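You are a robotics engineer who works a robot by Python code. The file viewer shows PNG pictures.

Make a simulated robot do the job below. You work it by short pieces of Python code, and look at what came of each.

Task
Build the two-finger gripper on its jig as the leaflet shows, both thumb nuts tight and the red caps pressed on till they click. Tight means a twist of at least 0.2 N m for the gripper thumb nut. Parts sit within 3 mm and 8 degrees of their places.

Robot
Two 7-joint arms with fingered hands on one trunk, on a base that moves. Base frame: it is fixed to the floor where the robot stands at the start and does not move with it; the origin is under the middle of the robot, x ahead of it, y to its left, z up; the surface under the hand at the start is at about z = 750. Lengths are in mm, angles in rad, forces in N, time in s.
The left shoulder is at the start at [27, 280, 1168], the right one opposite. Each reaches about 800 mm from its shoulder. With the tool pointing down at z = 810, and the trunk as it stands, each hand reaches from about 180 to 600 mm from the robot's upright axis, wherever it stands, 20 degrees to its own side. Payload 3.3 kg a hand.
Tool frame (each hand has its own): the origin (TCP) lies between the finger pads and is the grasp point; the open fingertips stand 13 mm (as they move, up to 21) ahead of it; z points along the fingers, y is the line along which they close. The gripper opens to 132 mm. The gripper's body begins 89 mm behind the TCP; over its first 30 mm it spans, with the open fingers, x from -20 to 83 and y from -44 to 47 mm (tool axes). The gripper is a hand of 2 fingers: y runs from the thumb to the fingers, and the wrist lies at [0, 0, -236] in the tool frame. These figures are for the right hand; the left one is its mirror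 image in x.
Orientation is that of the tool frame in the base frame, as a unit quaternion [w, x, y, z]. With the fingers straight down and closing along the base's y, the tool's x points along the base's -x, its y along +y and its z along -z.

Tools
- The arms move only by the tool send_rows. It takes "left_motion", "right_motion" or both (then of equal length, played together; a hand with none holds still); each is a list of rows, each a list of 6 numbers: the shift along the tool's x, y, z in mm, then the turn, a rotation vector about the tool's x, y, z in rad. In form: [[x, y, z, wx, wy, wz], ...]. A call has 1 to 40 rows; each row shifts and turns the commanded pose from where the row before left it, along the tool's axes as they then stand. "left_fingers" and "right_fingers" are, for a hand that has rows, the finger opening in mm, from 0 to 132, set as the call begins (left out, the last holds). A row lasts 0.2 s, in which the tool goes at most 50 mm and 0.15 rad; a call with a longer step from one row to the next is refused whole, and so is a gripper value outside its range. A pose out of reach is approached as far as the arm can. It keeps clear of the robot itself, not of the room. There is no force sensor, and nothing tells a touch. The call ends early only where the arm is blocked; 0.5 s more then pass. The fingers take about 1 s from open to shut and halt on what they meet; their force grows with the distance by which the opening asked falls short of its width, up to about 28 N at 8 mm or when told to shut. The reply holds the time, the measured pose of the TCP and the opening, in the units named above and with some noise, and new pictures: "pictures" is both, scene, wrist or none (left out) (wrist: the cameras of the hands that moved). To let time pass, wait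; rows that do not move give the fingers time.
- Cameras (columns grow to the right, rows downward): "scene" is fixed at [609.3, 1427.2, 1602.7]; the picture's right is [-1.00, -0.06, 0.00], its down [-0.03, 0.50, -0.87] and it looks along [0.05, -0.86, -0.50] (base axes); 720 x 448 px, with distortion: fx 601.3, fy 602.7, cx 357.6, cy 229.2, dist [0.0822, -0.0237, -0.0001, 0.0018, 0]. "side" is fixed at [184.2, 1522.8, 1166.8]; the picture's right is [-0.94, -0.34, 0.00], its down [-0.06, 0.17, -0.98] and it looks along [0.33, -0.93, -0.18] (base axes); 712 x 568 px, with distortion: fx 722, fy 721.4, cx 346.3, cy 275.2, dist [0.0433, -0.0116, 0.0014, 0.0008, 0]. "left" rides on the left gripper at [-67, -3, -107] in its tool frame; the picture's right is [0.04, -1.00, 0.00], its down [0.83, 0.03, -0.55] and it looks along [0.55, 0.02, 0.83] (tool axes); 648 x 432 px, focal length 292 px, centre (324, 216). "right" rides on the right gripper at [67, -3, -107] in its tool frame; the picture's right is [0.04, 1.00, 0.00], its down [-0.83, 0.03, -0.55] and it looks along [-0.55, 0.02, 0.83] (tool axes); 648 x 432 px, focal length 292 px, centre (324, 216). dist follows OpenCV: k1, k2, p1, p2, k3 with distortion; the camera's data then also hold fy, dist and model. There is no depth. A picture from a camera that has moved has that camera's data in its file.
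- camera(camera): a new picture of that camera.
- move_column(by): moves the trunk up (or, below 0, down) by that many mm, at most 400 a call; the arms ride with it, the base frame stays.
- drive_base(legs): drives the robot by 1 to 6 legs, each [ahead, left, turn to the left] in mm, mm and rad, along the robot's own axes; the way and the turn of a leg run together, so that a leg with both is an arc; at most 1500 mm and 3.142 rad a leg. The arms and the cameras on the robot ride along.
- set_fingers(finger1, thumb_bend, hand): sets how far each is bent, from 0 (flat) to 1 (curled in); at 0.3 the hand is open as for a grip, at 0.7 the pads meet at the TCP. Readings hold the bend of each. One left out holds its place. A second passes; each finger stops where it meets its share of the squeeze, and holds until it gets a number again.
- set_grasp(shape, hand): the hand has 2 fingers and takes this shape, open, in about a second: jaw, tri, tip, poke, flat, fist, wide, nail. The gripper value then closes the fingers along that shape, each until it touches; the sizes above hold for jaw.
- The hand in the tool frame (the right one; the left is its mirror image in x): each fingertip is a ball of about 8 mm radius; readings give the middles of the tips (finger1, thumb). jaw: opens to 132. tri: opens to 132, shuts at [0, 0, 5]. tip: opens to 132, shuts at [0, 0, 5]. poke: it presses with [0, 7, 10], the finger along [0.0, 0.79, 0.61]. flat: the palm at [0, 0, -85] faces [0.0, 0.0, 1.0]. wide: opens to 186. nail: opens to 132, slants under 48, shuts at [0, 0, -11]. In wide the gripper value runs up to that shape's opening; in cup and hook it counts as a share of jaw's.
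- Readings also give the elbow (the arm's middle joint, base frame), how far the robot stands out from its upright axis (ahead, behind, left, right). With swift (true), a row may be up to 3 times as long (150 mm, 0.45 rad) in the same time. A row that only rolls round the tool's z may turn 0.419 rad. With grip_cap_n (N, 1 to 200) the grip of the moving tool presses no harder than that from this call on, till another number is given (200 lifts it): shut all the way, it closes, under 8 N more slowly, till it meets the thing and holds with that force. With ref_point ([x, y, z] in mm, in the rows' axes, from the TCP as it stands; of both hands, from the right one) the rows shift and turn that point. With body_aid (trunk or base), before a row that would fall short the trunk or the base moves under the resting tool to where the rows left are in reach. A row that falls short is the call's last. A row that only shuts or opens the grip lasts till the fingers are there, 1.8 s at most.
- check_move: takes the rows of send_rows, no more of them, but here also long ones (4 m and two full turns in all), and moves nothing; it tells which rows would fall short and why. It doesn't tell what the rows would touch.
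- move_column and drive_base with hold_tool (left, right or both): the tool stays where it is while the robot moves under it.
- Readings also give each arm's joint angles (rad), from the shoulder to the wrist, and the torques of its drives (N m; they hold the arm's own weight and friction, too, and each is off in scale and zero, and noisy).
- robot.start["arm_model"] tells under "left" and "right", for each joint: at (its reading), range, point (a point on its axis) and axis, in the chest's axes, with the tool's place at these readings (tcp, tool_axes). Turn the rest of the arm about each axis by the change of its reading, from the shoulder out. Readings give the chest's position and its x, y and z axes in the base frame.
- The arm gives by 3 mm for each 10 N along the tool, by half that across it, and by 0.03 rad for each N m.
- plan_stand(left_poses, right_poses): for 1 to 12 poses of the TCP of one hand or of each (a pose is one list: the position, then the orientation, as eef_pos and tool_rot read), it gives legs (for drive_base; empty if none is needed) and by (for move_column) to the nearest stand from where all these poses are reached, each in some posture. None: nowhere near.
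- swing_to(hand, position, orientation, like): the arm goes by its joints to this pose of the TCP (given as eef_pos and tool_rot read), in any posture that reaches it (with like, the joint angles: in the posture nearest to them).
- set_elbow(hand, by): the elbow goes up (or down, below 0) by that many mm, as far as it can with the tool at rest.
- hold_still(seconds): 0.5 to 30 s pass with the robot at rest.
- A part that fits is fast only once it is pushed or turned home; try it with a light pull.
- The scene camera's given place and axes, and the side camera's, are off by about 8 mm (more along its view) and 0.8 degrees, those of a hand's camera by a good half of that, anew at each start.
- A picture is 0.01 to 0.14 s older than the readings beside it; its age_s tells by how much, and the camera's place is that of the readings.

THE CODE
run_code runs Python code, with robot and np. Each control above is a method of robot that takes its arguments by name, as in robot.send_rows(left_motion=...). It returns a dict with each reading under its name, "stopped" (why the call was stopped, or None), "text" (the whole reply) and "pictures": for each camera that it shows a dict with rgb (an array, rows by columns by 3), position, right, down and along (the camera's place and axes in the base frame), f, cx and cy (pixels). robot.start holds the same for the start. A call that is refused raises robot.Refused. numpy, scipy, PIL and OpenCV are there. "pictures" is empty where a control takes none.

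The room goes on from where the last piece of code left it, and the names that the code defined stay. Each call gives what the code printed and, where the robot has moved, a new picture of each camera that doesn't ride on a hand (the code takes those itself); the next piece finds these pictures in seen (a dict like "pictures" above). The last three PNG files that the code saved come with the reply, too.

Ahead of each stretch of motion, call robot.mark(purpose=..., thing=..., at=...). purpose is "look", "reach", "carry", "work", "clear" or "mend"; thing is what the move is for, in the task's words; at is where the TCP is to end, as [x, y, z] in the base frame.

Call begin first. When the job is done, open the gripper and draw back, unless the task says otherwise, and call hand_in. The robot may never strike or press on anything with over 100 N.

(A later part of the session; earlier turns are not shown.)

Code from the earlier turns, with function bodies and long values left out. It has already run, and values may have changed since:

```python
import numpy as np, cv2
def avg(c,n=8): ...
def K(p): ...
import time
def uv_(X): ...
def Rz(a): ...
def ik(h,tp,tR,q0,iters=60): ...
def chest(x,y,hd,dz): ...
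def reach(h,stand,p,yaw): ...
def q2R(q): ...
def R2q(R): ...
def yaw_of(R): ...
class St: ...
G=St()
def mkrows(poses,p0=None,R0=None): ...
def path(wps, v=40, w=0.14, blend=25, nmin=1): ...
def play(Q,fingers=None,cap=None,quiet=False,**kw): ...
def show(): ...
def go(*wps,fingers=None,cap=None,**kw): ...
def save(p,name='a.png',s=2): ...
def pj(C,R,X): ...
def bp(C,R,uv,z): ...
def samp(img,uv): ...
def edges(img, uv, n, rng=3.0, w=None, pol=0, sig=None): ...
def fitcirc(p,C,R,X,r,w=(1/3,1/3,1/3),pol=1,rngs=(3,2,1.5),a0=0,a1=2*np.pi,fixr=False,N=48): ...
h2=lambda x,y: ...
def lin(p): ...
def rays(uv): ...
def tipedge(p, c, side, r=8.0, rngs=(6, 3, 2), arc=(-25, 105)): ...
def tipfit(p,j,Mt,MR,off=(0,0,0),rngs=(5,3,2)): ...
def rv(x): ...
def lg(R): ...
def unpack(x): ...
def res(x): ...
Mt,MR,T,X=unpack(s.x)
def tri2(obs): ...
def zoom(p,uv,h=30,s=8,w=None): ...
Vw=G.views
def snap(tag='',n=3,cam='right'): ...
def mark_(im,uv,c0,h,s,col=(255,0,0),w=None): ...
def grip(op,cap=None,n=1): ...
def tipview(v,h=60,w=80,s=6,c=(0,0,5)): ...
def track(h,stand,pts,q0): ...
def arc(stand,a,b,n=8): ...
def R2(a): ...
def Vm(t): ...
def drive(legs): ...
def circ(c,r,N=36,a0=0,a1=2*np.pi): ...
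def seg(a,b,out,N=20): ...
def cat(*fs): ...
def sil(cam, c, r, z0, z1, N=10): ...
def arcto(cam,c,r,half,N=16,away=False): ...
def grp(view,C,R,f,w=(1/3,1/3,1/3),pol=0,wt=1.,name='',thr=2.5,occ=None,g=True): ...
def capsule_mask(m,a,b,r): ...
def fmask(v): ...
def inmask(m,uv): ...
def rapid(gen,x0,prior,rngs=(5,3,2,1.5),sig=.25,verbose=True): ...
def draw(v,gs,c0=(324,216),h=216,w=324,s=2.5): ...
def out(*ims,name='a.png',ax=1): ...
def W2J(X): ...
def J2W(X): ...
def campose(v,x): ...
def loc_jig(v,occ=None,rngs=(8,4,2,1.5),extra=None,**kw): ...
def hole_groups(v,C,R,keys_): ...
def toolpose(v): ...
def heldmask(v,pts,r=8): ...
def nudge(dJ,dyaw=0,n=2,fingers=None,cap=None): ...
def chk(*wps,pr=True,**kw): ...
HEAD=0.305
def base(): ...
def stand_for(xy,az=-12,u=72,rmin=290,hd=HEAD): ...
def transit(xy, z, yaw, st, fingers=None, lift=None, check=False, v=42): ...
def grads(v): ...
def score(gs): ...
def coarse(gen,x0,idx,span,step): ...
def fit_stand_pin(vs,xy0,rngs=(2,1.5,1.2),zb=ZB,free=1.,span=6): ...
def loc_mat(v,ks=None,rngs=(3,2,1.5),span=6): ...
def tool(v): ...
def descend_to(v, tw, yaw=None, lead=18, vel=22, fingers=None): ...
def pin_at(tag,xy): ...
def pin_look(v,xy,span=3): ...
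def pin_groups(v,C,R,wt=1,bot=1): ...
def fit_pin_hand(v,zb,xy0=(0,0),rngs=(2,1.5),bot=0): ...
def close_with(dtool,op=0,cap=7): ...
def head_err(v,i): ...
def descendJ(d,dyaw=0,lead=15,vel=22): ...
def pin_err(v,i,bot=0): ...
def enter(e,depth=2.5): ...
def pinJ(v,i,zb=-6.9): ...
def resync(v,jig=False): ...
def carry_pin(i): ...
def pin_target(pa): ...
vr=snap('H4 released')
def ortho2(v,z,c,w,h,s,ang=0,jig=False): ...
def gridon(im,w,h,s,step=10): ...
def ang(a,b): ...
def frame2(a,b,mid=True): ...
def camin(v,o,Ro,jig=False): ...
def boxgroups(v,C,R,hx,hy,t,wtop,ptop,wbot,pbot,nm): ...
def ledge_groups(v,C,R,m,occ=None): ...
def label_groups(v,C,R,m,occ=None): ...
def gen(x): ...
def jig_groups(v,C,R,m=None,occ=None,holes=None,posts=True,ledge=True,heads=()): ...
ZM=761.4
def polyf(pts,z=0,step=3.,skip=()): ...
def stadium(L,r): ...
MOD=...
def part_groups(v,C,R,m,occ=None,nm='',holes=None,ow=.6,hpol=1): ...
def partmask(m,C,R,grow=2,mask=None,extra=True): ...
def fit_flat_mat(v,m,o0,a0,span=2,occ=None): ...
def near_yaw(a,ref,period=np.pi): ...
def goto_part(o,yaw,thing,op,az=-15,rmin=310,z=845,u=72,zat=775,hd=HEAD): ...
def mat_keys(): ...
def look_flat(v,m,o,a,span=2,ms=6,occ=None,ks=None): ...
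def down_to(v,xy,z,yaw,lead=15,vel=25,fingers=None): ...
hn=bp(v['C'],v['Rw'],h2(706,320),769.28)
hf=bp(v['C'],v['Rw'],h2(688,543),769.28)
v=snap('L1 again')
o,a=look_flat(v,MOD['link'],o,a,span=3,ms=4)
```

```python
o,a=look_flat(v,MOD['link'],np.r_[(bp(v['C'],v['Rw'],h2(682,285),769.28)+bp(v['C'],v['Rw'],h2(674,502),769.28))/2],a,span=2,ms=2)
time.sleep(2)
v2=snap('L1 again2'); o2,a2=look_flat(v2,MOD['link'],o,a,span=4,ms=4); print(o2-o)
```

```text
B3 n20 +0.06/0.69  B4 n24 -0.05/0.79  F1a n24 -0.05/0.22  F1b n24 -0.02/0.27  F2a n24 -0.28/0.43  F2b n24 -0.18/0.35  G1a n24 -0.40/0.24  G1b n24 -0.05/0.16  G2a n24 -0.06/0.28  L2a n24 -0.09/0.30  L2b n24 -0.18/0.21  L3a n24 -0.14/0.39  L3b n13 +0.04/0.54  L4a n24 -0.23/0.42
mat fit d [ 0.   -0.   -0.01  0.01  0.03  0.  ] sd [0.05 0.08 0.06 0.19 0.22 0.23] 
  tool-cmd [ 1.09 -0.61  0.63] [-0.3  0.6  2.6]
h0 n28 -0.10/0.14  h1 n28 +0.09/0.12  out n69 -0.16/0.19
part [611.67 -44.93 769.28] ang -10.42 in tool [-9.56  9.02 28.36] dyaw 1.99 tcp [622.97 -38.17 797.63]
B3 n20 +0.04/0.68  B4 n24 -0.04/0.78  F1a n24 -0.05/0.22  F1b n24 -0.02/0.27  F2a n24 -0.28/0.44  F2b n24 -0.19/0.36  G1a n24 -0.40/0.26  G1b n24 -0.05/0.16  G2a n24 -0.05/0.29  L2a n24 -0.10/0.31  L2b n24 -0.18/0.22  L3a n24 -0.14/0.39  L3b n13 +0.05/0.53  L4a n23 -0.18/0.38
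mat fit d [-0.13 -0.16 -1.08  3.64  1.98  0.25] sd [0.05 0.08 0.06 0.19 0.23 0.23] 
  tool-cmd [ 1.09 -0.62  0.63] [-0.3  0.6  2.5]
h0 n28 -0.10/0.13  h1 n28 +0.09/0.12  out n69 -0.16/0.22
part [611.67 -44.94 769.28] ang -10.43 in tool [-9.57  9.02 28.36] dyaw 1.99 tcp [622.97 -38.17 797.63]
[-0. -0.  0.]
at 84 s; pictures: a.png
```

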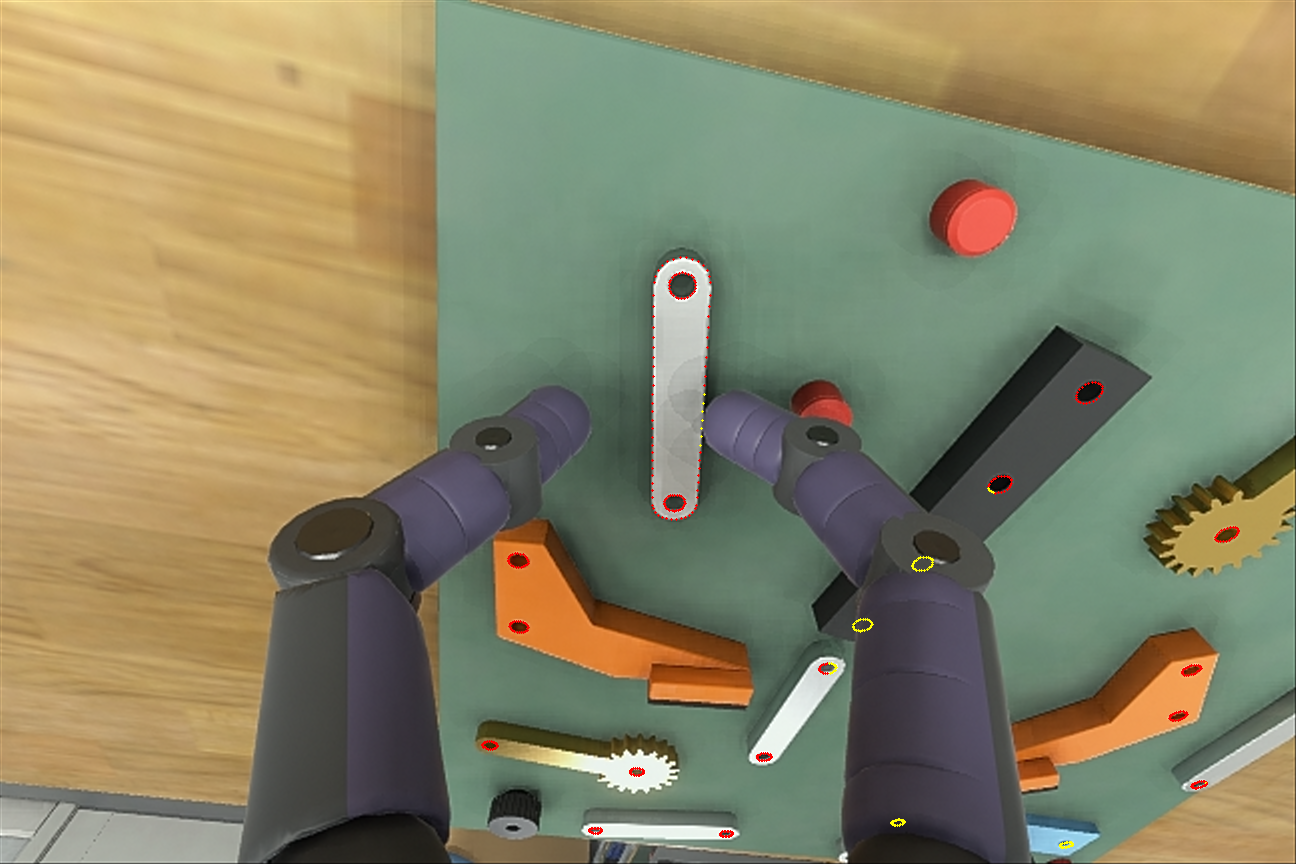

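```python
RED=(0.8,-0.6,-0.2)
def cap_groups(v,C,R,r,h,occ=None):
    return [grp(v,C,R,cat(arcto(C,np.array([0,0,h-1.]),r,1.45,20,away=True),sil(C,np.zeros(3),r,2,h-2,4),arcto(C,np.array([0,0,0.5]),r,1.3,16)),RED,-1,1,'cap',occ=occ,g=False,thr=4)]
def fit_cap_mat(vs,xy,free=False):
    def gen(x): return sum([cap_groups(v_,v_['C']-np.r_[x[:2],ZM],v_['Rw'],x[2],x[3]) for v_ in vs],[])
    x1=coarse(gen,[*xy,*CAPD],(0,1),(5,5),(1,1))
    return rapid(gen,x1,lambda x:(x-x1)/([5,5,2,4] if free else [5,5,.01,.01]),(4,2.5,1.5))
CAPD=[8,14]; CAP={}
for n,vis,xy in (('C2',[13,20,38,39,40],bp(v['C'],v['Rw'],h2(979,220),775)[:2]),('C1',[13,14,20,38],bp(Vw[38]['C'],Vw[38]['Rw'],h2(836,373),775)[:2]),('C3',[3,4],bp(Vw[3]['C'],Vw[3]['Rw'],h2(1106,305),775)[:2]),('C4',[3],bp(Vw[3]['C'],Vw[3]['Rw'],h2(1222,236),775)[:2])):
    x,sd,gs=fit_cap_mat([Vw[i] for i in vis],xy,free=n!='C4'); print(n,x,sd); CAP[n]=x[:2]
    if n=='C2': CAPD=x[2:].tolist(); out(*[draw(Vw[i],gs,pj(Vw[i]['C'],Vw[i]['Rw'],[*x[:2],768]),30,30,6) for i in vis])
print(Rz(a).T@(np.r_[CAP['C1'],0]-o))
```

```text
cap n218 +0.01/0.24
C2 [ 649.07 -119.99    7.37   11.58] [0.02 0.02 0.01 0.05]
cap n165 -0.02/0.26
C1 [601.06 -84.43   7.32  11.71] [0.02 0.02 0.02 0.09]
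cap n88 -0.01/0.13
C3 [ 253.9  -193.12    7.32   11.94] [0.06 0.02 0.03 0.09]
cap n44 +0.07/0.11
C4 [ 241.19 -223.23    7.37   11.58] [0.04 0.03 0.01 0.01]
[  -3.29  -40.76 -769.28]
at 84 s; pictures: a.png
```

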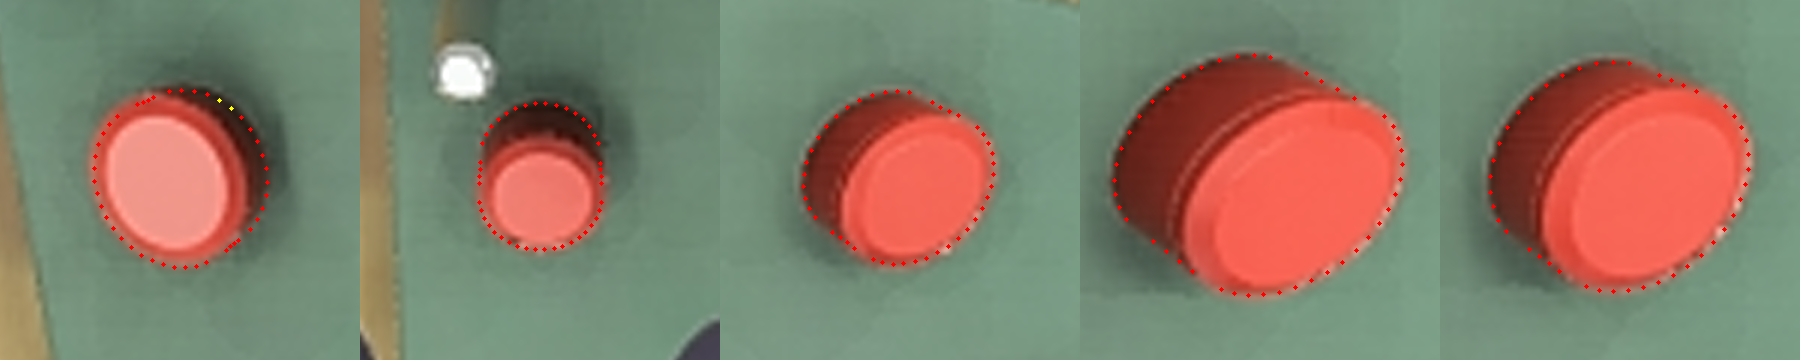

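```python
robot.mark(purpose='reach',thing='link',at=[o[0],o[1],775])
t=o+Rz(a)@[1.0,0.8,0]
down_to(v2,t,777.0,near_yaw(a,G.yaw),lead=13,vel=12,fingers=22); v=snap('L1 at'); o,a=look_flat(v,MOD['link'],o,a,ms=3)
```

```text
t 85.9 cmd [612.8  -44.33 777.  ] yaw 169.6 err [-1.3  -0.57 -0.7 ] rot(mrad) [-2. -2. -2.] open 20.6 tips [[-0.6, 19.0, 6.4], [-0.5, -18.3, 4.1]] 
   q [ 1.71  0.96 -2.11  1.91 -1.12 -0.1  -1.75] tq [14.33, -1.24, 4.29, 1.04, 0.14, -0.09, 0.04]
B3 n14 +0.09/0.40  B4 n24 +0.02/0.35  F1a n15 +0.14/0.27  F1b n11 +0.42/0.30  F2a n24 -0.25/0.28  F2b n24 -0.35/0.41  G1a n24 -0.48/0.24  G2a n24 -0.09/0.68  L3a n24 -0.29/0.25  L3b n23 -0.09/0.42  L4a n24 -0.48/0.83
mat fit d [ 0.28  0.5  -0.35  2.55  0.13 -1.65] sd [0.06 0.09 0.07 0.25 0.3  0.29] 
  tool-cmd [-1.17  0.13 -0.35] [ 0.  -2.3 -4. ]
h0 n28 -0.10/0.24  h1 n28 +0.13/0.10  out n76 -0.27/0.30
part [611.3  -45.12 769.28] ang -10.45 in tool [-0.16  0.97  7.37] dyaw 0.21 tcp [611.63 -44.2  776.65]
at 86 s; pictures: scene, side, a.png
```

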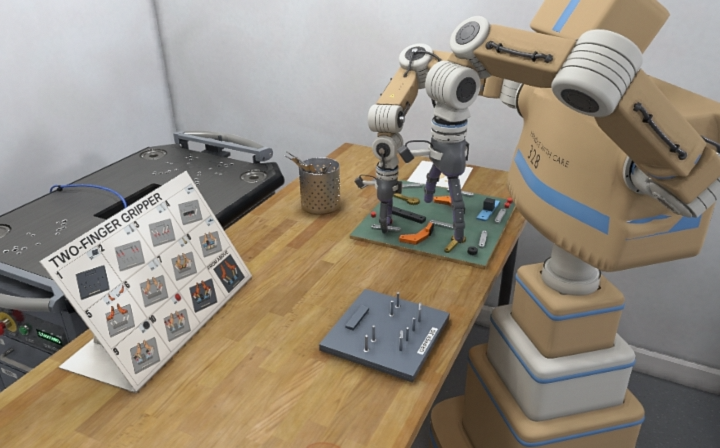

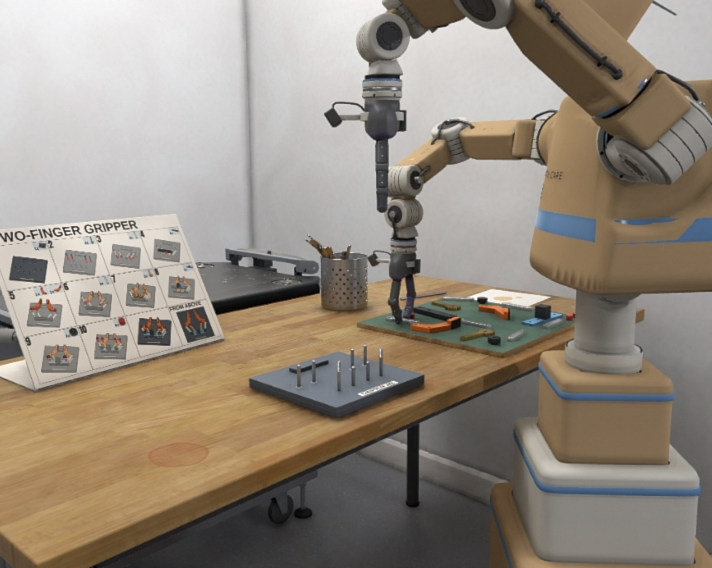

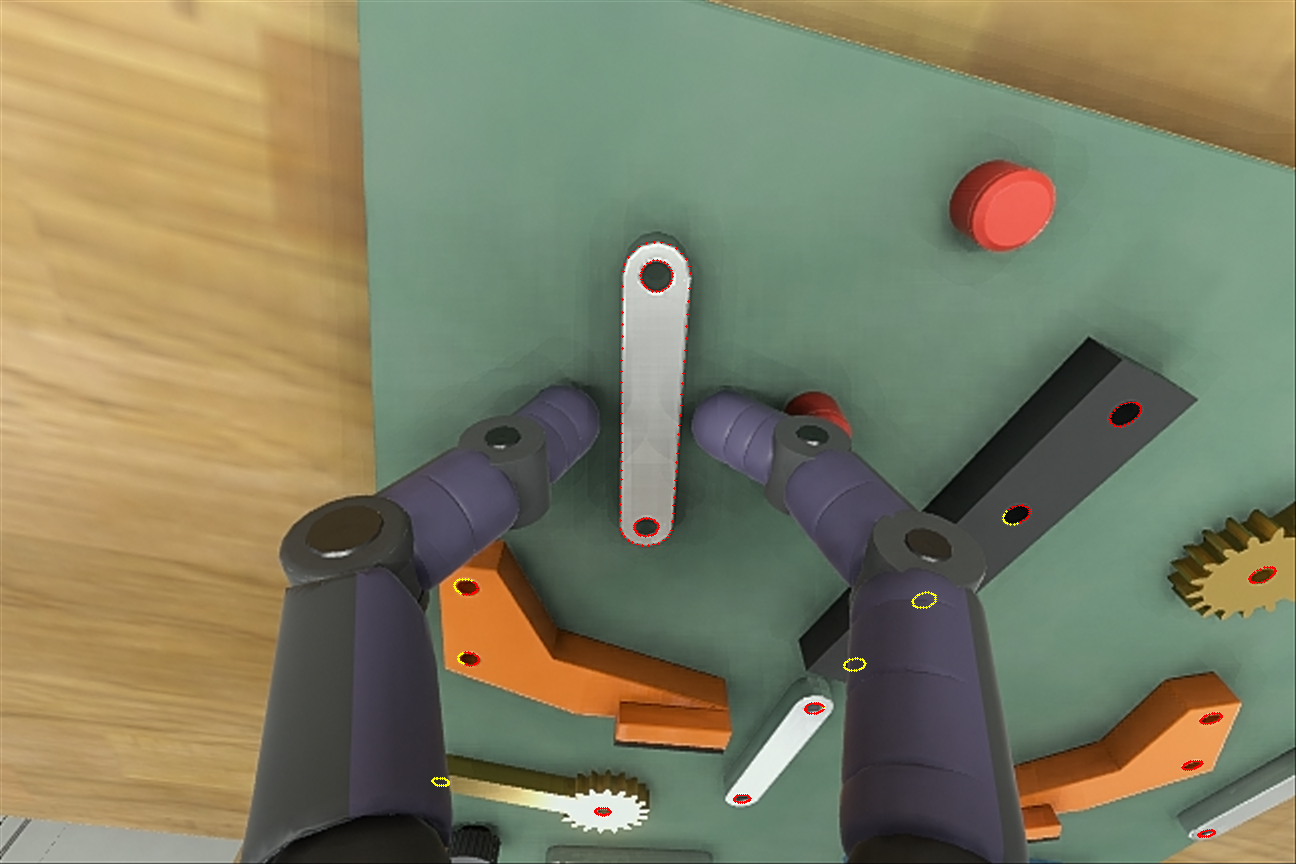

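```python
def fit_hand(v,m,o0,R0,pz=.15,ptilt=25,span=0,rngs=(3,2,1.5),holes=None,pinch=(0,0,5),pxy=2.,hpol=1):
    # pose of the part in the tool frame; varied about the pinch point
    pc=np.array(pinch,float)
    def pose(x): D=rv(x[3:6]/100); return pc+D@(o0-pc)+x[:3],D@R0
    def gen(x):
        o,Ro=pose(x); return part_groups(v,Ro.T@(G.Mt-o),Ro.T@G.MR,m,holes=holes,hpol=hpol)
    x1=np.zeros(6)
    if span: x1=coarse(gen,x1,(0,1,5),(span,span,3),(.7,.7,1.))
    x,sd,gs=rapid(gen,x1,lambda x:x/[pxy,pxy,pz,ptilt/10,ptilt/10,4],rngs)
    o,Ro=pose(x); print('in hand o',o,'change',x[:3],'mrad',(x[3:]*10).round(1),'sd',sd)
    v['part']=(o,Ro); v['pgs']=gs; v['pmask']=partmask(m,Ro.T@(G.Mt-o),Ro.T@G.MR); return o,Ro
def grasp_flat(v,m,o,a,ztcp=775.2,cap=15,dxy=(0,0),op=0):
    tp,tR=tool(v); d=np.r_[dxy,ztcp-tp[2]]
    if np.linalg.norm(d)>.4: play([np.r_[G.p+d,G.yaw]],quiet=True)
    grip(op,cap); vg=snap('gripped'); gm=loc_mat(vg,mat_keys(),span=2); o,a,gs=fit_flat_mat(vg,m,o,a,2.1)
    tp,tR=tool(vg); oh,Rh=tR.T@(o-tp),tR.T@Rz(a); print('tcp',tp,'part in tool',oh,'opening',G.last['right_opening'])
    out(draw(vg,gs+gm,s=2),name='b.png'); vg['part']=(oh,Rh); return vg,oh,Rh
vg,oh,Rh=grasp_flat(v,MOD['link'],o,a)
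robot.mark(purpose='carry',thing='link',at=J2W([31.7,66.9,14]).tolist())
go((*G.p[:2],800,G.yaw),v=12); vl=snap('L1 lifted'); oh2,Rh2=fit_hand(vl,MOD['link'],oh,Rh,pz=1.); out(draw(vl,vl['pgs'],s=2))
```

```text
t 87.1 cmd [612.8  -44.33 775.55] yaw 169.6 err [-0.4  -2.17  1.35] rot(mrad) [-6. -1. -2.] open 7.8 tips [[0.1, 16.7, 5.7], [0.1, -11.1, 5.3]] 
   q [ 1.71  0.96 -2.11  1.9  -1.13 -0.09 -1.75] tq [12.72, -2.29, 3.83, 0.99, 1.04, 0.22, 0.06]
B3 n15 -0.10/0.24  B4 n24 -0.03/0.10  F2a n24 -0.24/0.22  F2b n24 -0.21/0.18  G1a n24 -0.45/0.85  G2a n24 -0.28/0.37  L3a n24 -0.25/0.17  L3b n21 -0.27/0.22  L4a n24 -0.62/0.88
mat fit d [-0.57  0.64 -0.39  2.77  0.11 -0.58] sd [0.06 0.11 0.12 0.26 0.4  0.34] 
  tool-cmd [-1.24 -1.37  1.48] [-3.6 -1.7 -2.9]
h0 n28 -0.06/0.17  h1 n28 +0.11/0.13  out n63 -0.28/0.27
tcp [611.56 -45.7  777.03] part in tool [-0.7   2.68  7.76] opening 7.8
t 88.3 cmd [612.8  -44.33 800.  ] yaw 169.6 err [-1.2  -1.57  0.9 ] rot(mrad) [-2. -4. -4.] open 6.8 tips [[1.4, 8.0, 3.0], [0.1, -6.9, 3.2]] 
   q [ 1.77  0.98 -2.08  1.95 -1.19 -0.06 -1.72] tq [13.52, -2.14, 4.35, 0.7, 0.0, 0.0, -0.01]
h0 n10 -0.11/0.52  h1 n8 +0.12/0.45  out n10 +0.06/0.28
in hand o [-0.82  1.7   7.74] change [-0.05 -0.92 -0.06] mrad [15.5 -2.8 25.3] sd [0.32 0.09 0.71 2.25 0.96 0.16]
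at 88 s; pictures: scene, side, b.png, a.png
```

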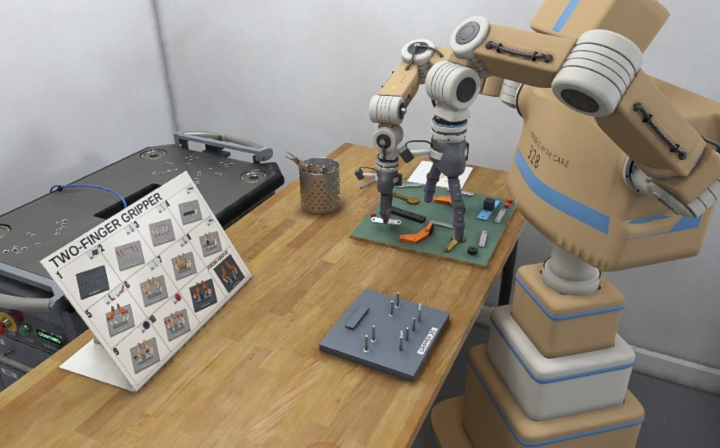

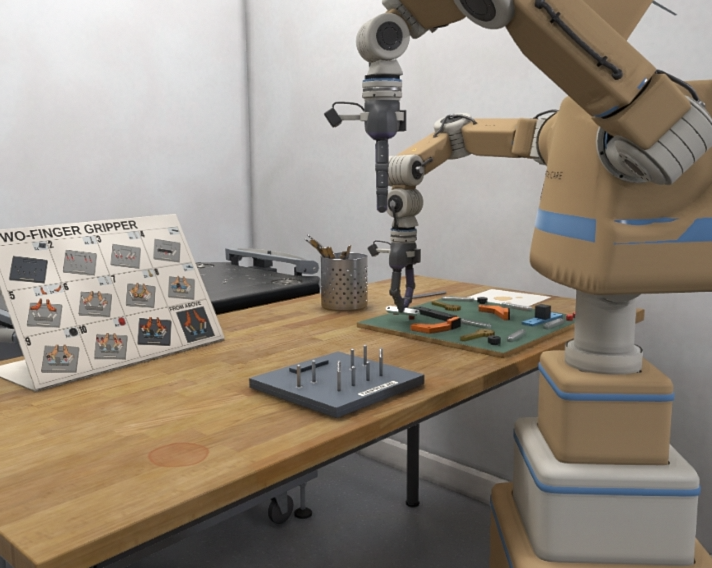

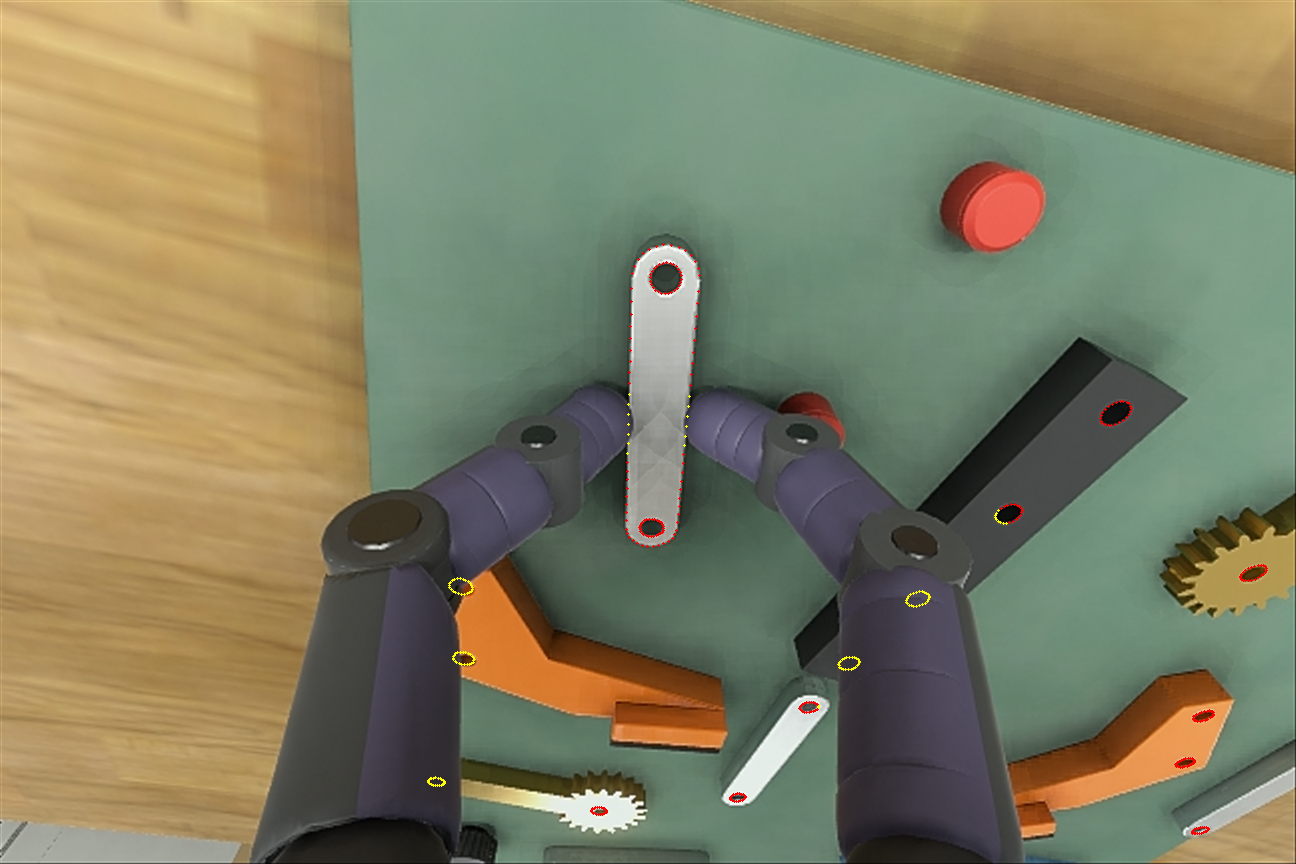

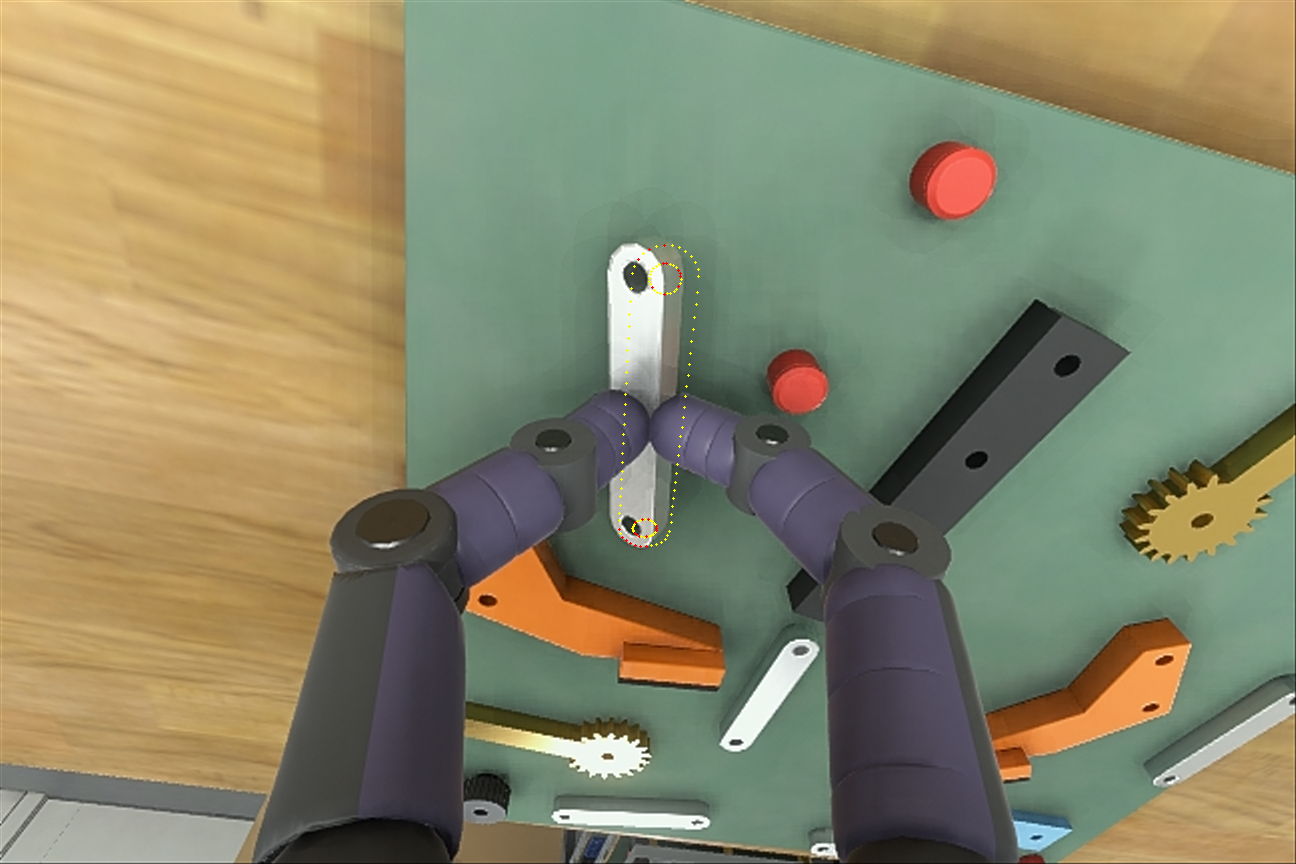

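```python
robot.mark(purpose='mend',thing='link',at=[*G.p[:2],784])
def fit_rolled(v):
    best=None
    for roll in (-.8,-.6,-.4,.4,.6,.8):
      for dz in (2,5,8):
        R0=rv([roll,0,0])@Rh; o0=np.array([-.5,-3,8+dz])
        gen=lambda x: part_groups(v,R0.T@(G.Mt-o0-x),R0.T@G.MR,MOD['link'])
        x=coarse(gen,np.zeros(3),(0,1),(3,3),(1,1)); s_=score(gen(x))
        if best is None or s_>best[0]: best=(s_,o0+x,R0,roll)
    print(best[0],best[1],best[3]); return fit_hand(v,MOD['link'],best[1],best[2],pz=3,ptilt=200,pinch=best[1])
o_,R_=fit_rolled(vl); cs=np.array([[x_,y_,z_] for x_ in(-38,38) for y_ in(-7,7) for z_ in(0,-8)])@R_.T+o_; print(cs)
out(draw(vl,vl['pgs'],pj(G.Mt,G.MR,[0,0,10]),100,60,5))
```

```text
74.98735186103397 [-1.5 -3.  10. ] -0.6
h0 n28 -0.08/0.18  h1 n28 +0.02/0.22  out n57 +0.07/0.26
in hand o [-1.33 -3.21  9.21] change [ 0.17 -0.21 -0.79] mrad [ -2.1  -8.5 -10.6] sd [0.28 0.02 0.55 0.97 0.74 0.06]
[[-39.25   2.83   4.93]
 [-39.28   7.34  11.54]
 [-39.4   -8.73  12.82]
 [-39.43  -4.22  19.43]
 [ 36.74   2.31   5.59]
 [ 36.72   6.82  12.2 ]
 [ 36.59  -9.26  13.49]
 [ 36.57  -4.75  20.09]]
at 88 s; pictures: a.png
```

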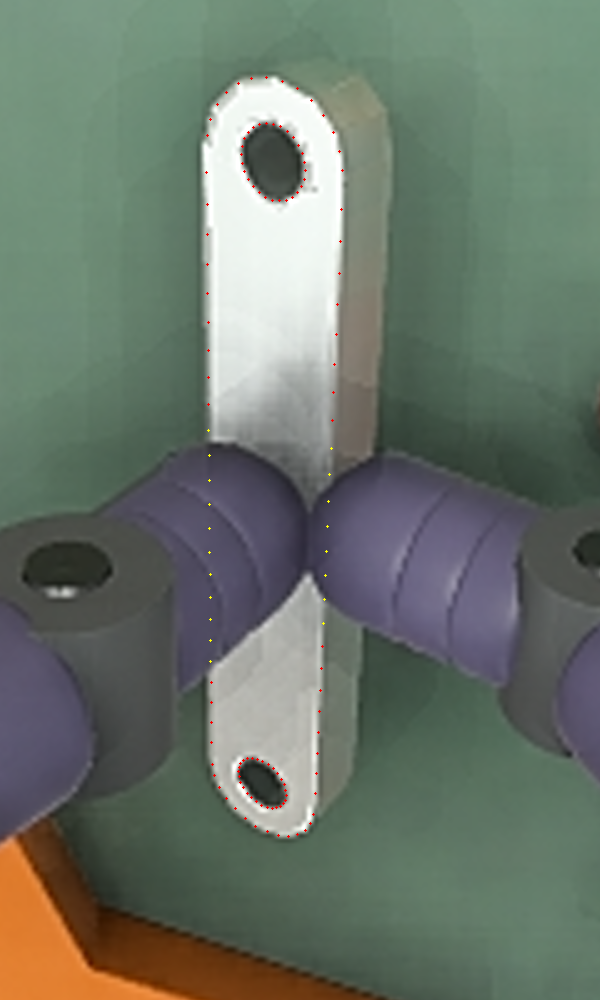

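```python
go((*G.p[:2],781.0,G.yaw),v=9)
grip(24); vz=snap('L1 down'); 
go((*G.p[:2],803,G.yaw),v=14)
r=robot.set_grasp(shape='nail',hand='right'); G.last=r; show()
v=snap('L1 nail'); o,a=look_flat(v,MOD['link'],o,a,span=6,ms=3)
save(vz,'b.png',1.5)
```

```text
t 89.3 cmd [612.8  -44.33 781.  ] yaw 169.6 err [ 0.1  -3.17 -0.6 ] rot(mrad) [-4. -4. -4.] open 6.8 tips [[1.4, 8.0, 3.0], [0.1, -6.9, 3.2]] 
   q [ 1.71  0.97 -2.09  1.91 -1.14 -0.09 -1.75] tq [14.55, -0.9, 4.51, 0.74, 0.0, -0.11, 0.08]
t 90.5 cmd [612.8  -44.33 781.  ] yaw 169.6 err [ 0.2  -3.07 -0.5 ] rot(mrad) [-2. -4. -4.] open 25.2 tips [[-0.9, 20.0, 6.0], [-0.3, -20.1, 4.4]] 
   q [ 1.71  0.97 -2.09  1.91 -1.14 -0.09 -1.75] tq [13.69, -1.55, 4.64, 0.53, 0.08, -0.04, -0.02]
t 91.3 cmd [612.8  -44.33 803.  ] yaw 169.6 err [-2.   -1.57  0.2 ] rot(mrad) [-2. -4. -4.] open 25.3 tips [[-0.9, 20.0, 6.0], [-0.3, -20.1, 4.4]] 
   q [ 1.77  0.99 -2.07  1.95 -1.2  -0.06 -1.73] tq [13.66, -2.11, 4.52, 0.36, 0.02, 0.09, -0.02]
t 92.2 cmd [612.8  -44.33 803.  ] yaw 169.6 err [-1.9  -1.57 -0.1 ] rot(mrad) [-2. -4. -4.] open 122.8 tips [[-0.1, 73.3, 5.8], [0.0, -73.5, 5.3]] 
   q [ 1.77  0.99 -2.07  1.95 -1.2  -0.06 -1.73] tq [14.06, -1.81, 4.08, 0.51, 0.09, -0.09, 0.04]
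B1 n24 -0.13/0.10  B2 n24 -0.06/0.15  B4 n24 -0.06/0.47  F1a n24 -0.10/0.15  F1b n24 -0.07/0.21  G1a n24 -0.50/0.21  G1b n24 -0.00/0.18  G2a n2 -0.67/0.14  L2a n24 -0.17/0.11  L2b n24 -0.23/0.28  L3a n24 -0.33/0.26  L3b n24 -0.18/0.32  L6a n24 -0.29/0.31  V1 n12 +0.27/0.57
mat fit d [ 1.68  1.53 -1.14 -1.53  2.16  1.01] sd [0.05 0.11 0.07 0.38 0.23 0.28] 
  tool-cmd [ 0.06  0.04 -0.81] [-4.  -1.2 -2.3]
h0 n28 -0.05/0.09  h1 n28 +0.21/0.09  out n76 -0.11/0.24
part [611.12 -46.08 769.28] ang -10.12 in tool [-1.44  1.95 32.91] dyaw 0.44 tcp [612.86 -44.29 802.19]
at 92 s; pictures: scene, side, a.png, b.png
```

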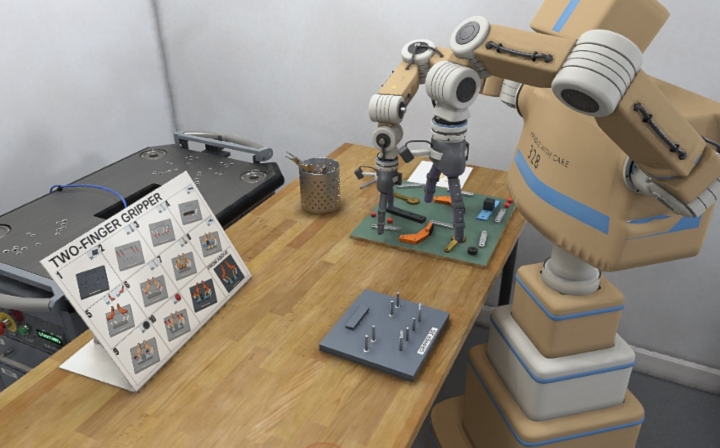

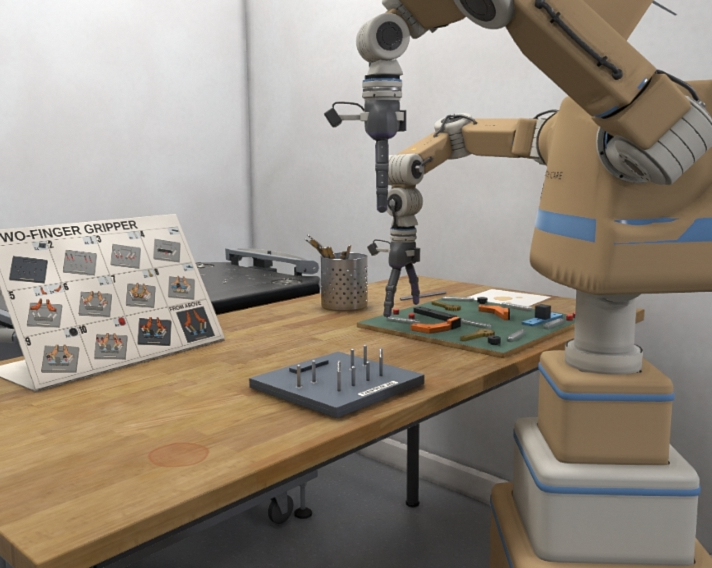

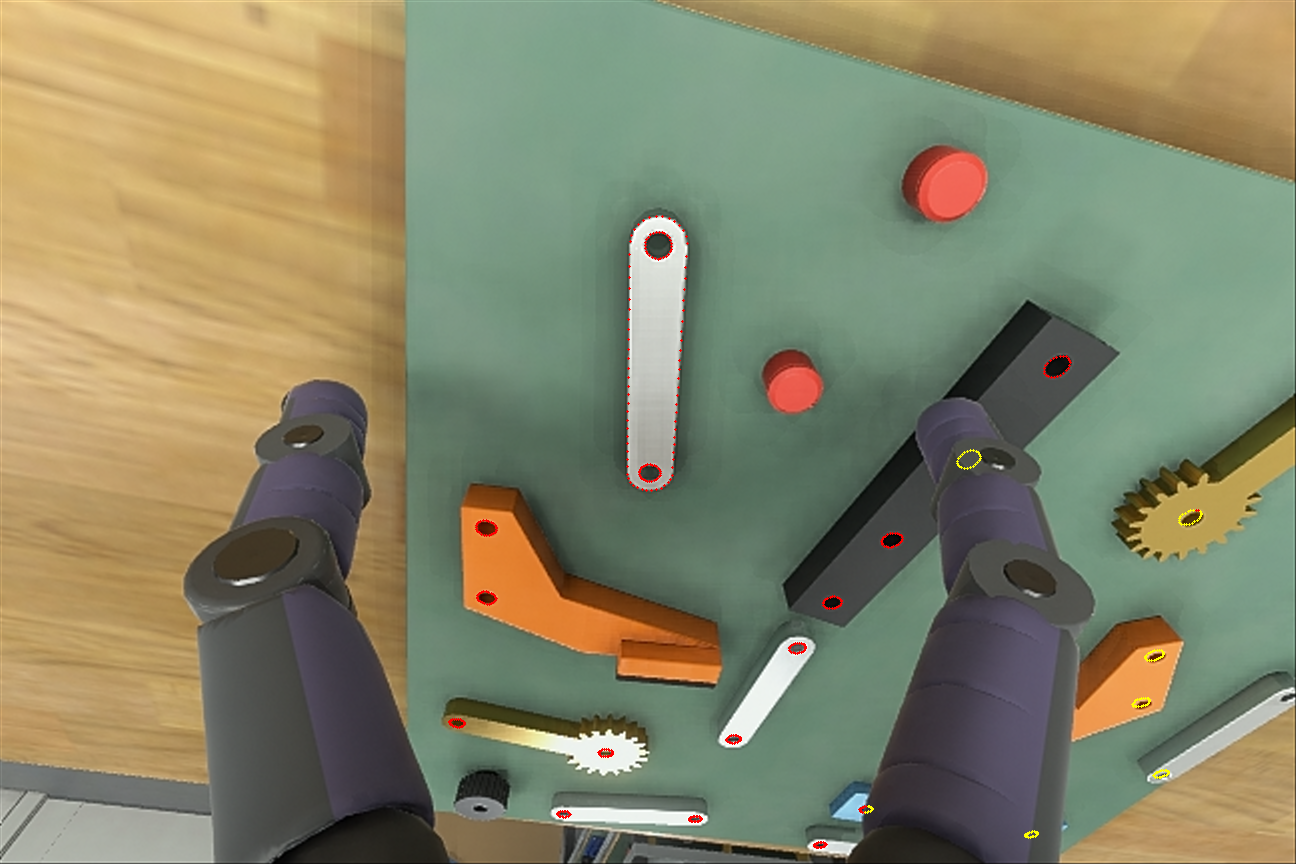

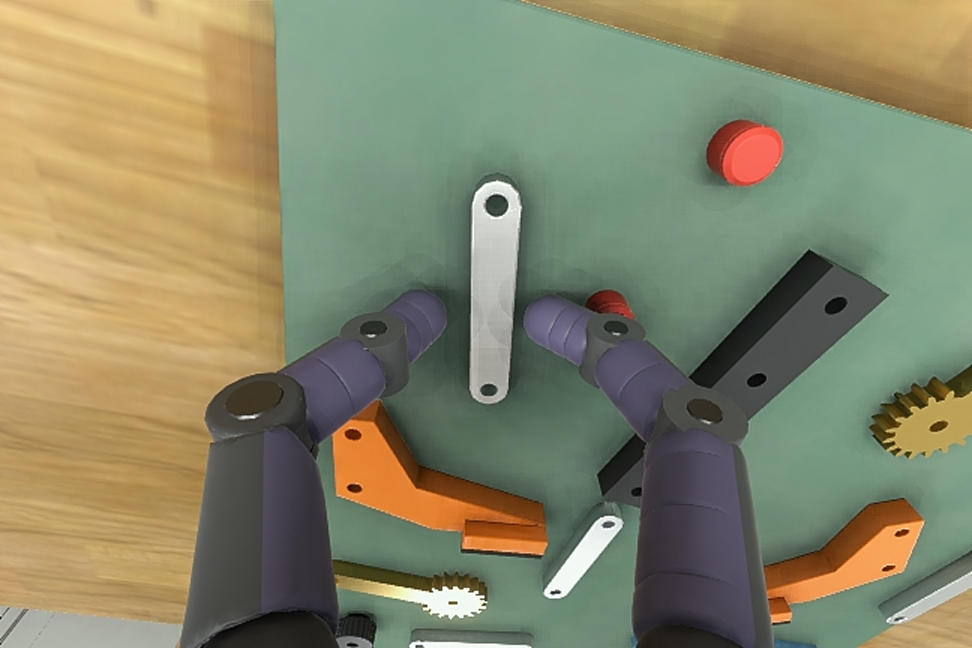

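```python
robot.mark(purpose='reach',thing='link',at=[o[0],o[1],765])
resync(v); t=o+Rz(a)@[0,.3,0]; y=near_yaw(a,G.yaw)
s0=np.r_[G.p,G.yaw]; s1=np.r_[t[:2],795,y]
play([s0+(s1-s0)*k for k in (.1,.2,.35,.55,.8,1)],fingers=24,cap=7)
v=snap('L1 nail24'); o,a=look_flat(v,MOD['link'],o,a,span=2,ms=3)
sv=avg('side',6); out(tipview(v,70,110,5,(0,0,-5)),cv2.resize(sv['rgb'][225:345,365:445],None,fx=5.835,fy=5.835,interpolation=cv2.INTER_CUBIC)[:700],name='b.png')
```

```text
t 94.0 cmd [611.17 -45.78 795.  ] yaw 169.9 err [-0.67  0.08  0.4 ] rot(mrad) [ 2. -2. -2.] open 44.8 tips [[-0.3, 24.3, -11.8], [0.2, -30.3, -10.6]] 
   q [ 1.75  0.99 -2.08  1.95 -1.18 -0.07 -1.74] tq [13.74, -1.62, 4.46, 0.73, 0.14, -0.03, -0.01]
B3 n24 -0.08/0.48  B4 n24 -0.12/0.31  F1a n24 -0.06/0.37  F1b n3 +0.47/0.06  F2a n24 -0.28/0.42  F2b n24 -0.33/0.50  G1a n24 -0.34/0.34  G1b n24 -0.06/0.35  G2a n24 -0.15/0.50  L2a n24 -0.27/0.19  L2b n24 -0.17/0.31  L3a n24 -0.32/0.44  L3b n24 -0.16/0.43  L4a n22 -0.32/0.73
mat fit d [-0.27 -0.11 -0.71  5.14  2.77 -2.07] sd [0.05 0.08 0.07 0.2  0.26 0.24] 
  tool-cmd [-1.16  0.27 -0.05] [ 6.   0.5 -4.1]
h0 n28 -0.07/0.11  h1 n28 +0.14/0.16  out n76 -0.22/0.24
part [610.95 -46.49 769.28] ang -10.24 in tool [ 1.14  0.94 25.66] dyaw 0.12 tcp [610.01 -45.51 794.95]
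at 94 s; pictures: scene, side, a.png, b.png
```

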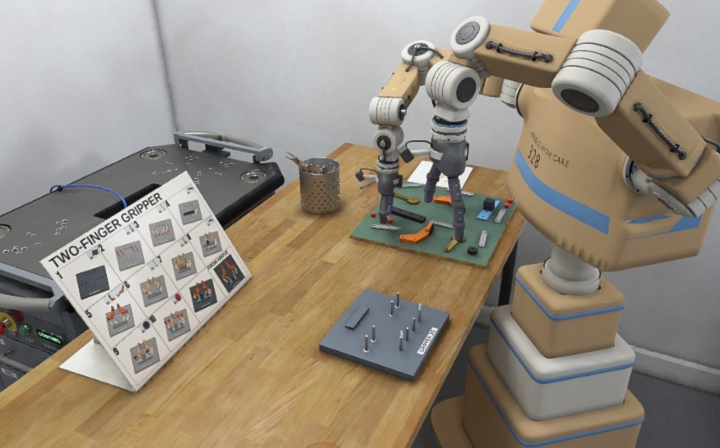

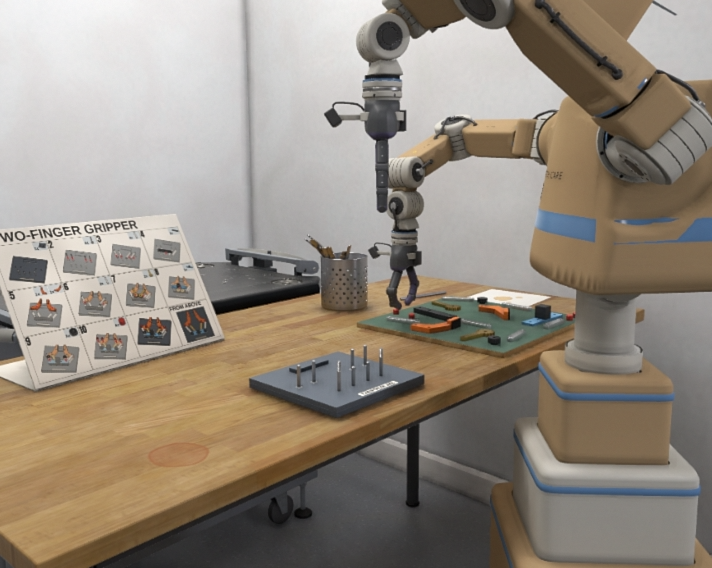

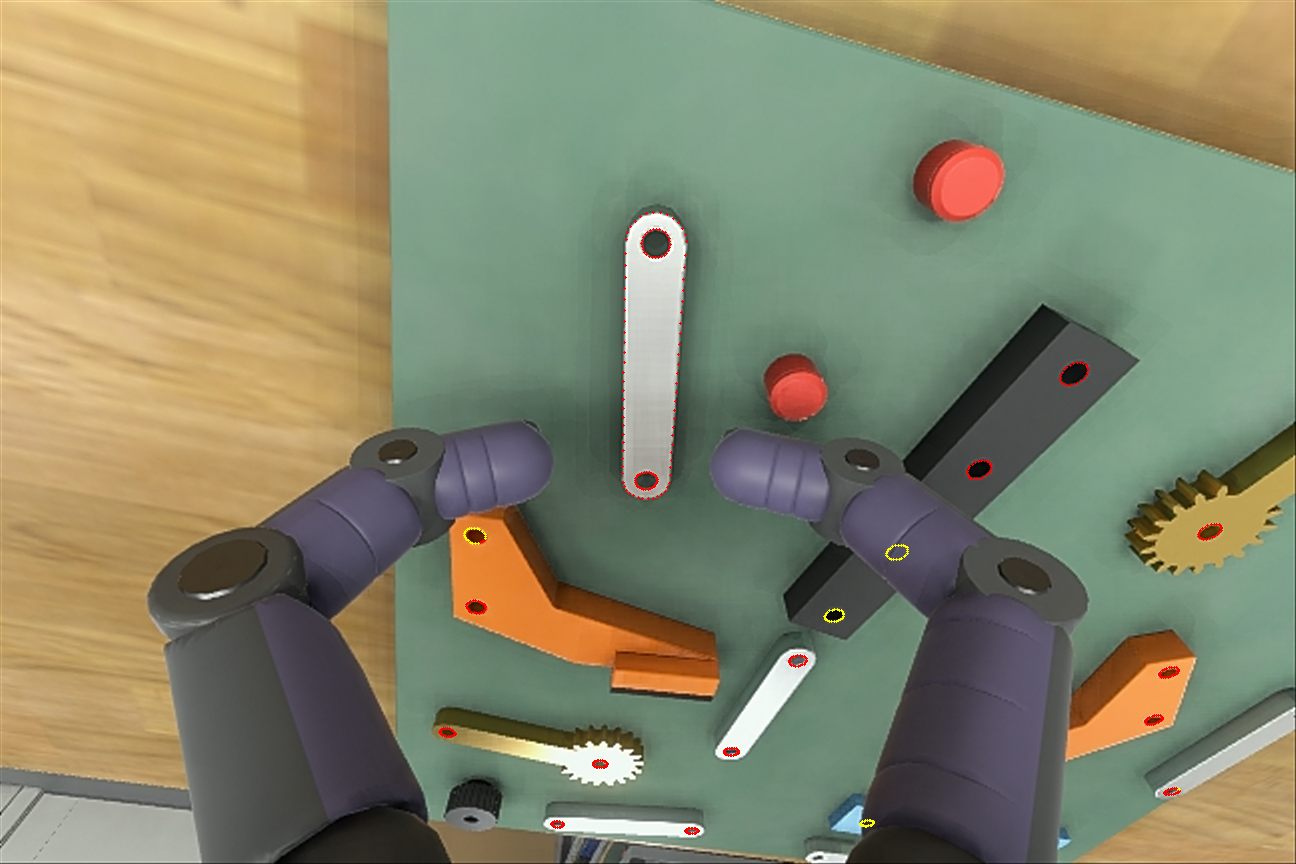

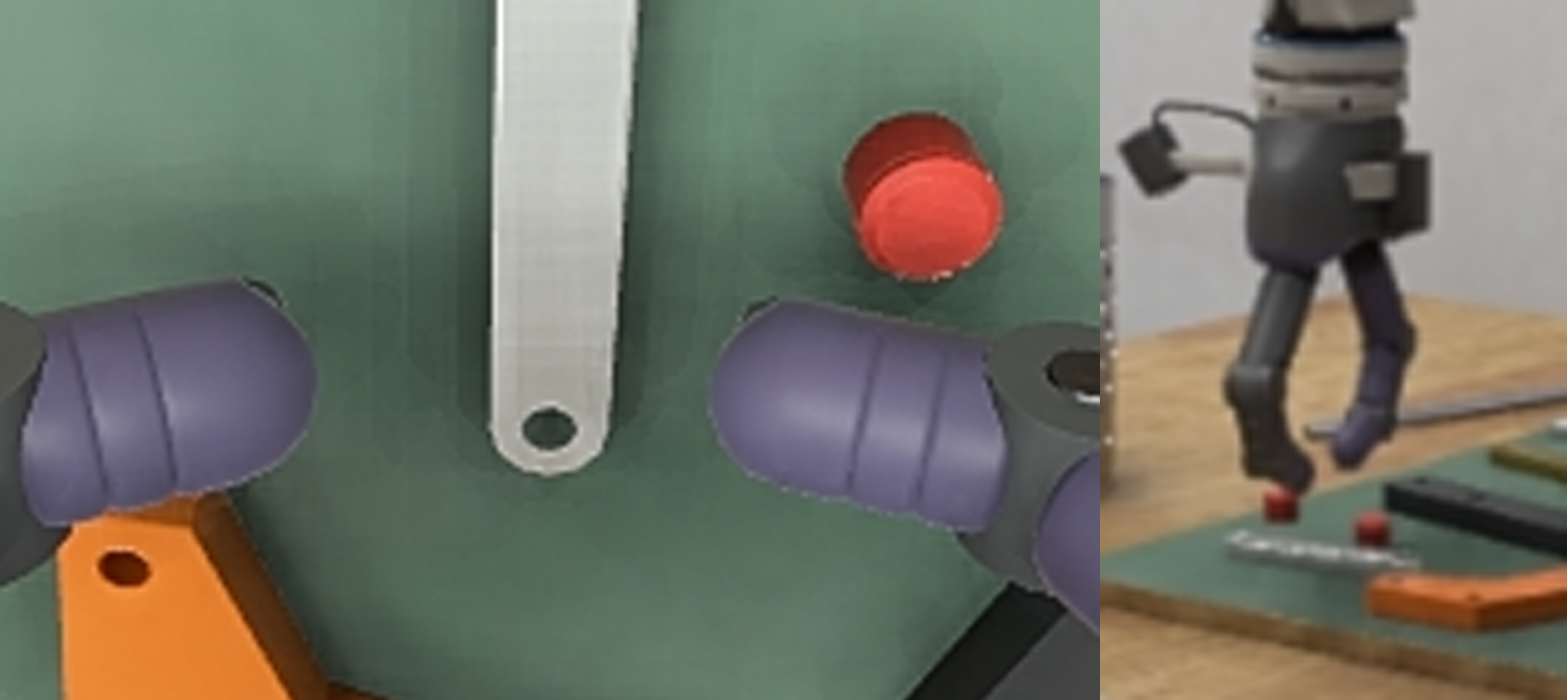

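```python
def fmask(v):
    if 'fm' not in v:
        m=np.zeros((432,648),np.uint8)
        for j,s in((0,1),(1,-1)):
            t=v['tips'][j]; y=abs(t[1]); k=(y-9)/66.
            if t[2]<-3: j2=[0,s*(y+24),t[2]-11]; j1=[0,s*(y+35-15*k),t[2]-42]
            else: j2=[0,s*(y+17-12*k),t[2]-19-6*k]; j1=[0,s*(y+29-27*k),t[2]-48-6*k]
            j0=[0,s*28,-100]
            capsule_mask(m,[0,t[1],t[2]],j2,10.3); capsule_mask(m,j2,j1,12.5); capsule_mask(m,j1,j0,14)
            capsule_mask(m,np.array(j2)+[5,0,0],np.array(j2)-[5,0,0],11); capsule_mask(m,np.array(j1)+[7,0,0],np.array(j1)-[7,0,0],12.5)
        v['fm']=m
    return v['fm']
print(Rz(a).T@(np.r_[CAP['C1'],0]-o))
t=o+Rz(a)@[13.5,0.5,0]
down_to(v,t,762.5,near_yaw(a,G.yaw),lead=18,vel=12); v=snap('L1 nail at'); o,a=look_flat(v,MOD['link'],o,a,ms=3)
sv=avg('side',6); out(tipview(v,70,110,5,(0,0,-5)),cv2.resize(sv['rgb'][225:345,365:445],None,fx=5.835,fy=5.835,interpolation=cv2.INTER_CUBIC)[:700],name='b.png')
```

```text
[  -2.99  -39.1  -769.28]
t 95.6 cmd [624.32 -48.39 762.5 ] yaw 169.8 err [ 0.28 -1.31  0.7 ] rot(mrad) [-8.  1. -2.] open 23.9 tips [[-0.8, 19.4, -10.6], [-0.2, -20.0, -12.0]] 
   q [ 1.66  0.95 -2.09  1.81 -1.1  -0.09 -1.82] tq [14.5, -1.18, 4.53, 0.51, 0.09, -0.1, 0.04]
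B1 n24 -0.10/0.57  B4 n24 -0.09/0.83  F1a n24 -0.12/0.51  F1b n24 -0.08/0.48  F2a n24 -0.17/0.21  F2b n24 -0.22/0.11  G2a n24 -0.10/0.32  L3a n24 -0.15/0.46  L3b n24 -0.10/0.65
mat fit d [ 0.31  0.46 -0.7   4.57  1.17 -1.6 ] sd [0.07 0.1  0.06 0.27 0.32 0.36] 
  tool-cmd [ 0.09 -0.32  0.11] [-2.4  1.9 -2.3]
h0 n28 -0.06/0.15  h1 n28 +0.08/0.11  out n76 -0.13/0.32
part [611.15 -46.5  769.28] ang -10.24 in tool [-13.46   0.22  -6.65] dyaw 0.12 tcp [624.41 -48.72 762.61]
at 96 s; pictures: scene, side, a.png, b.png
```

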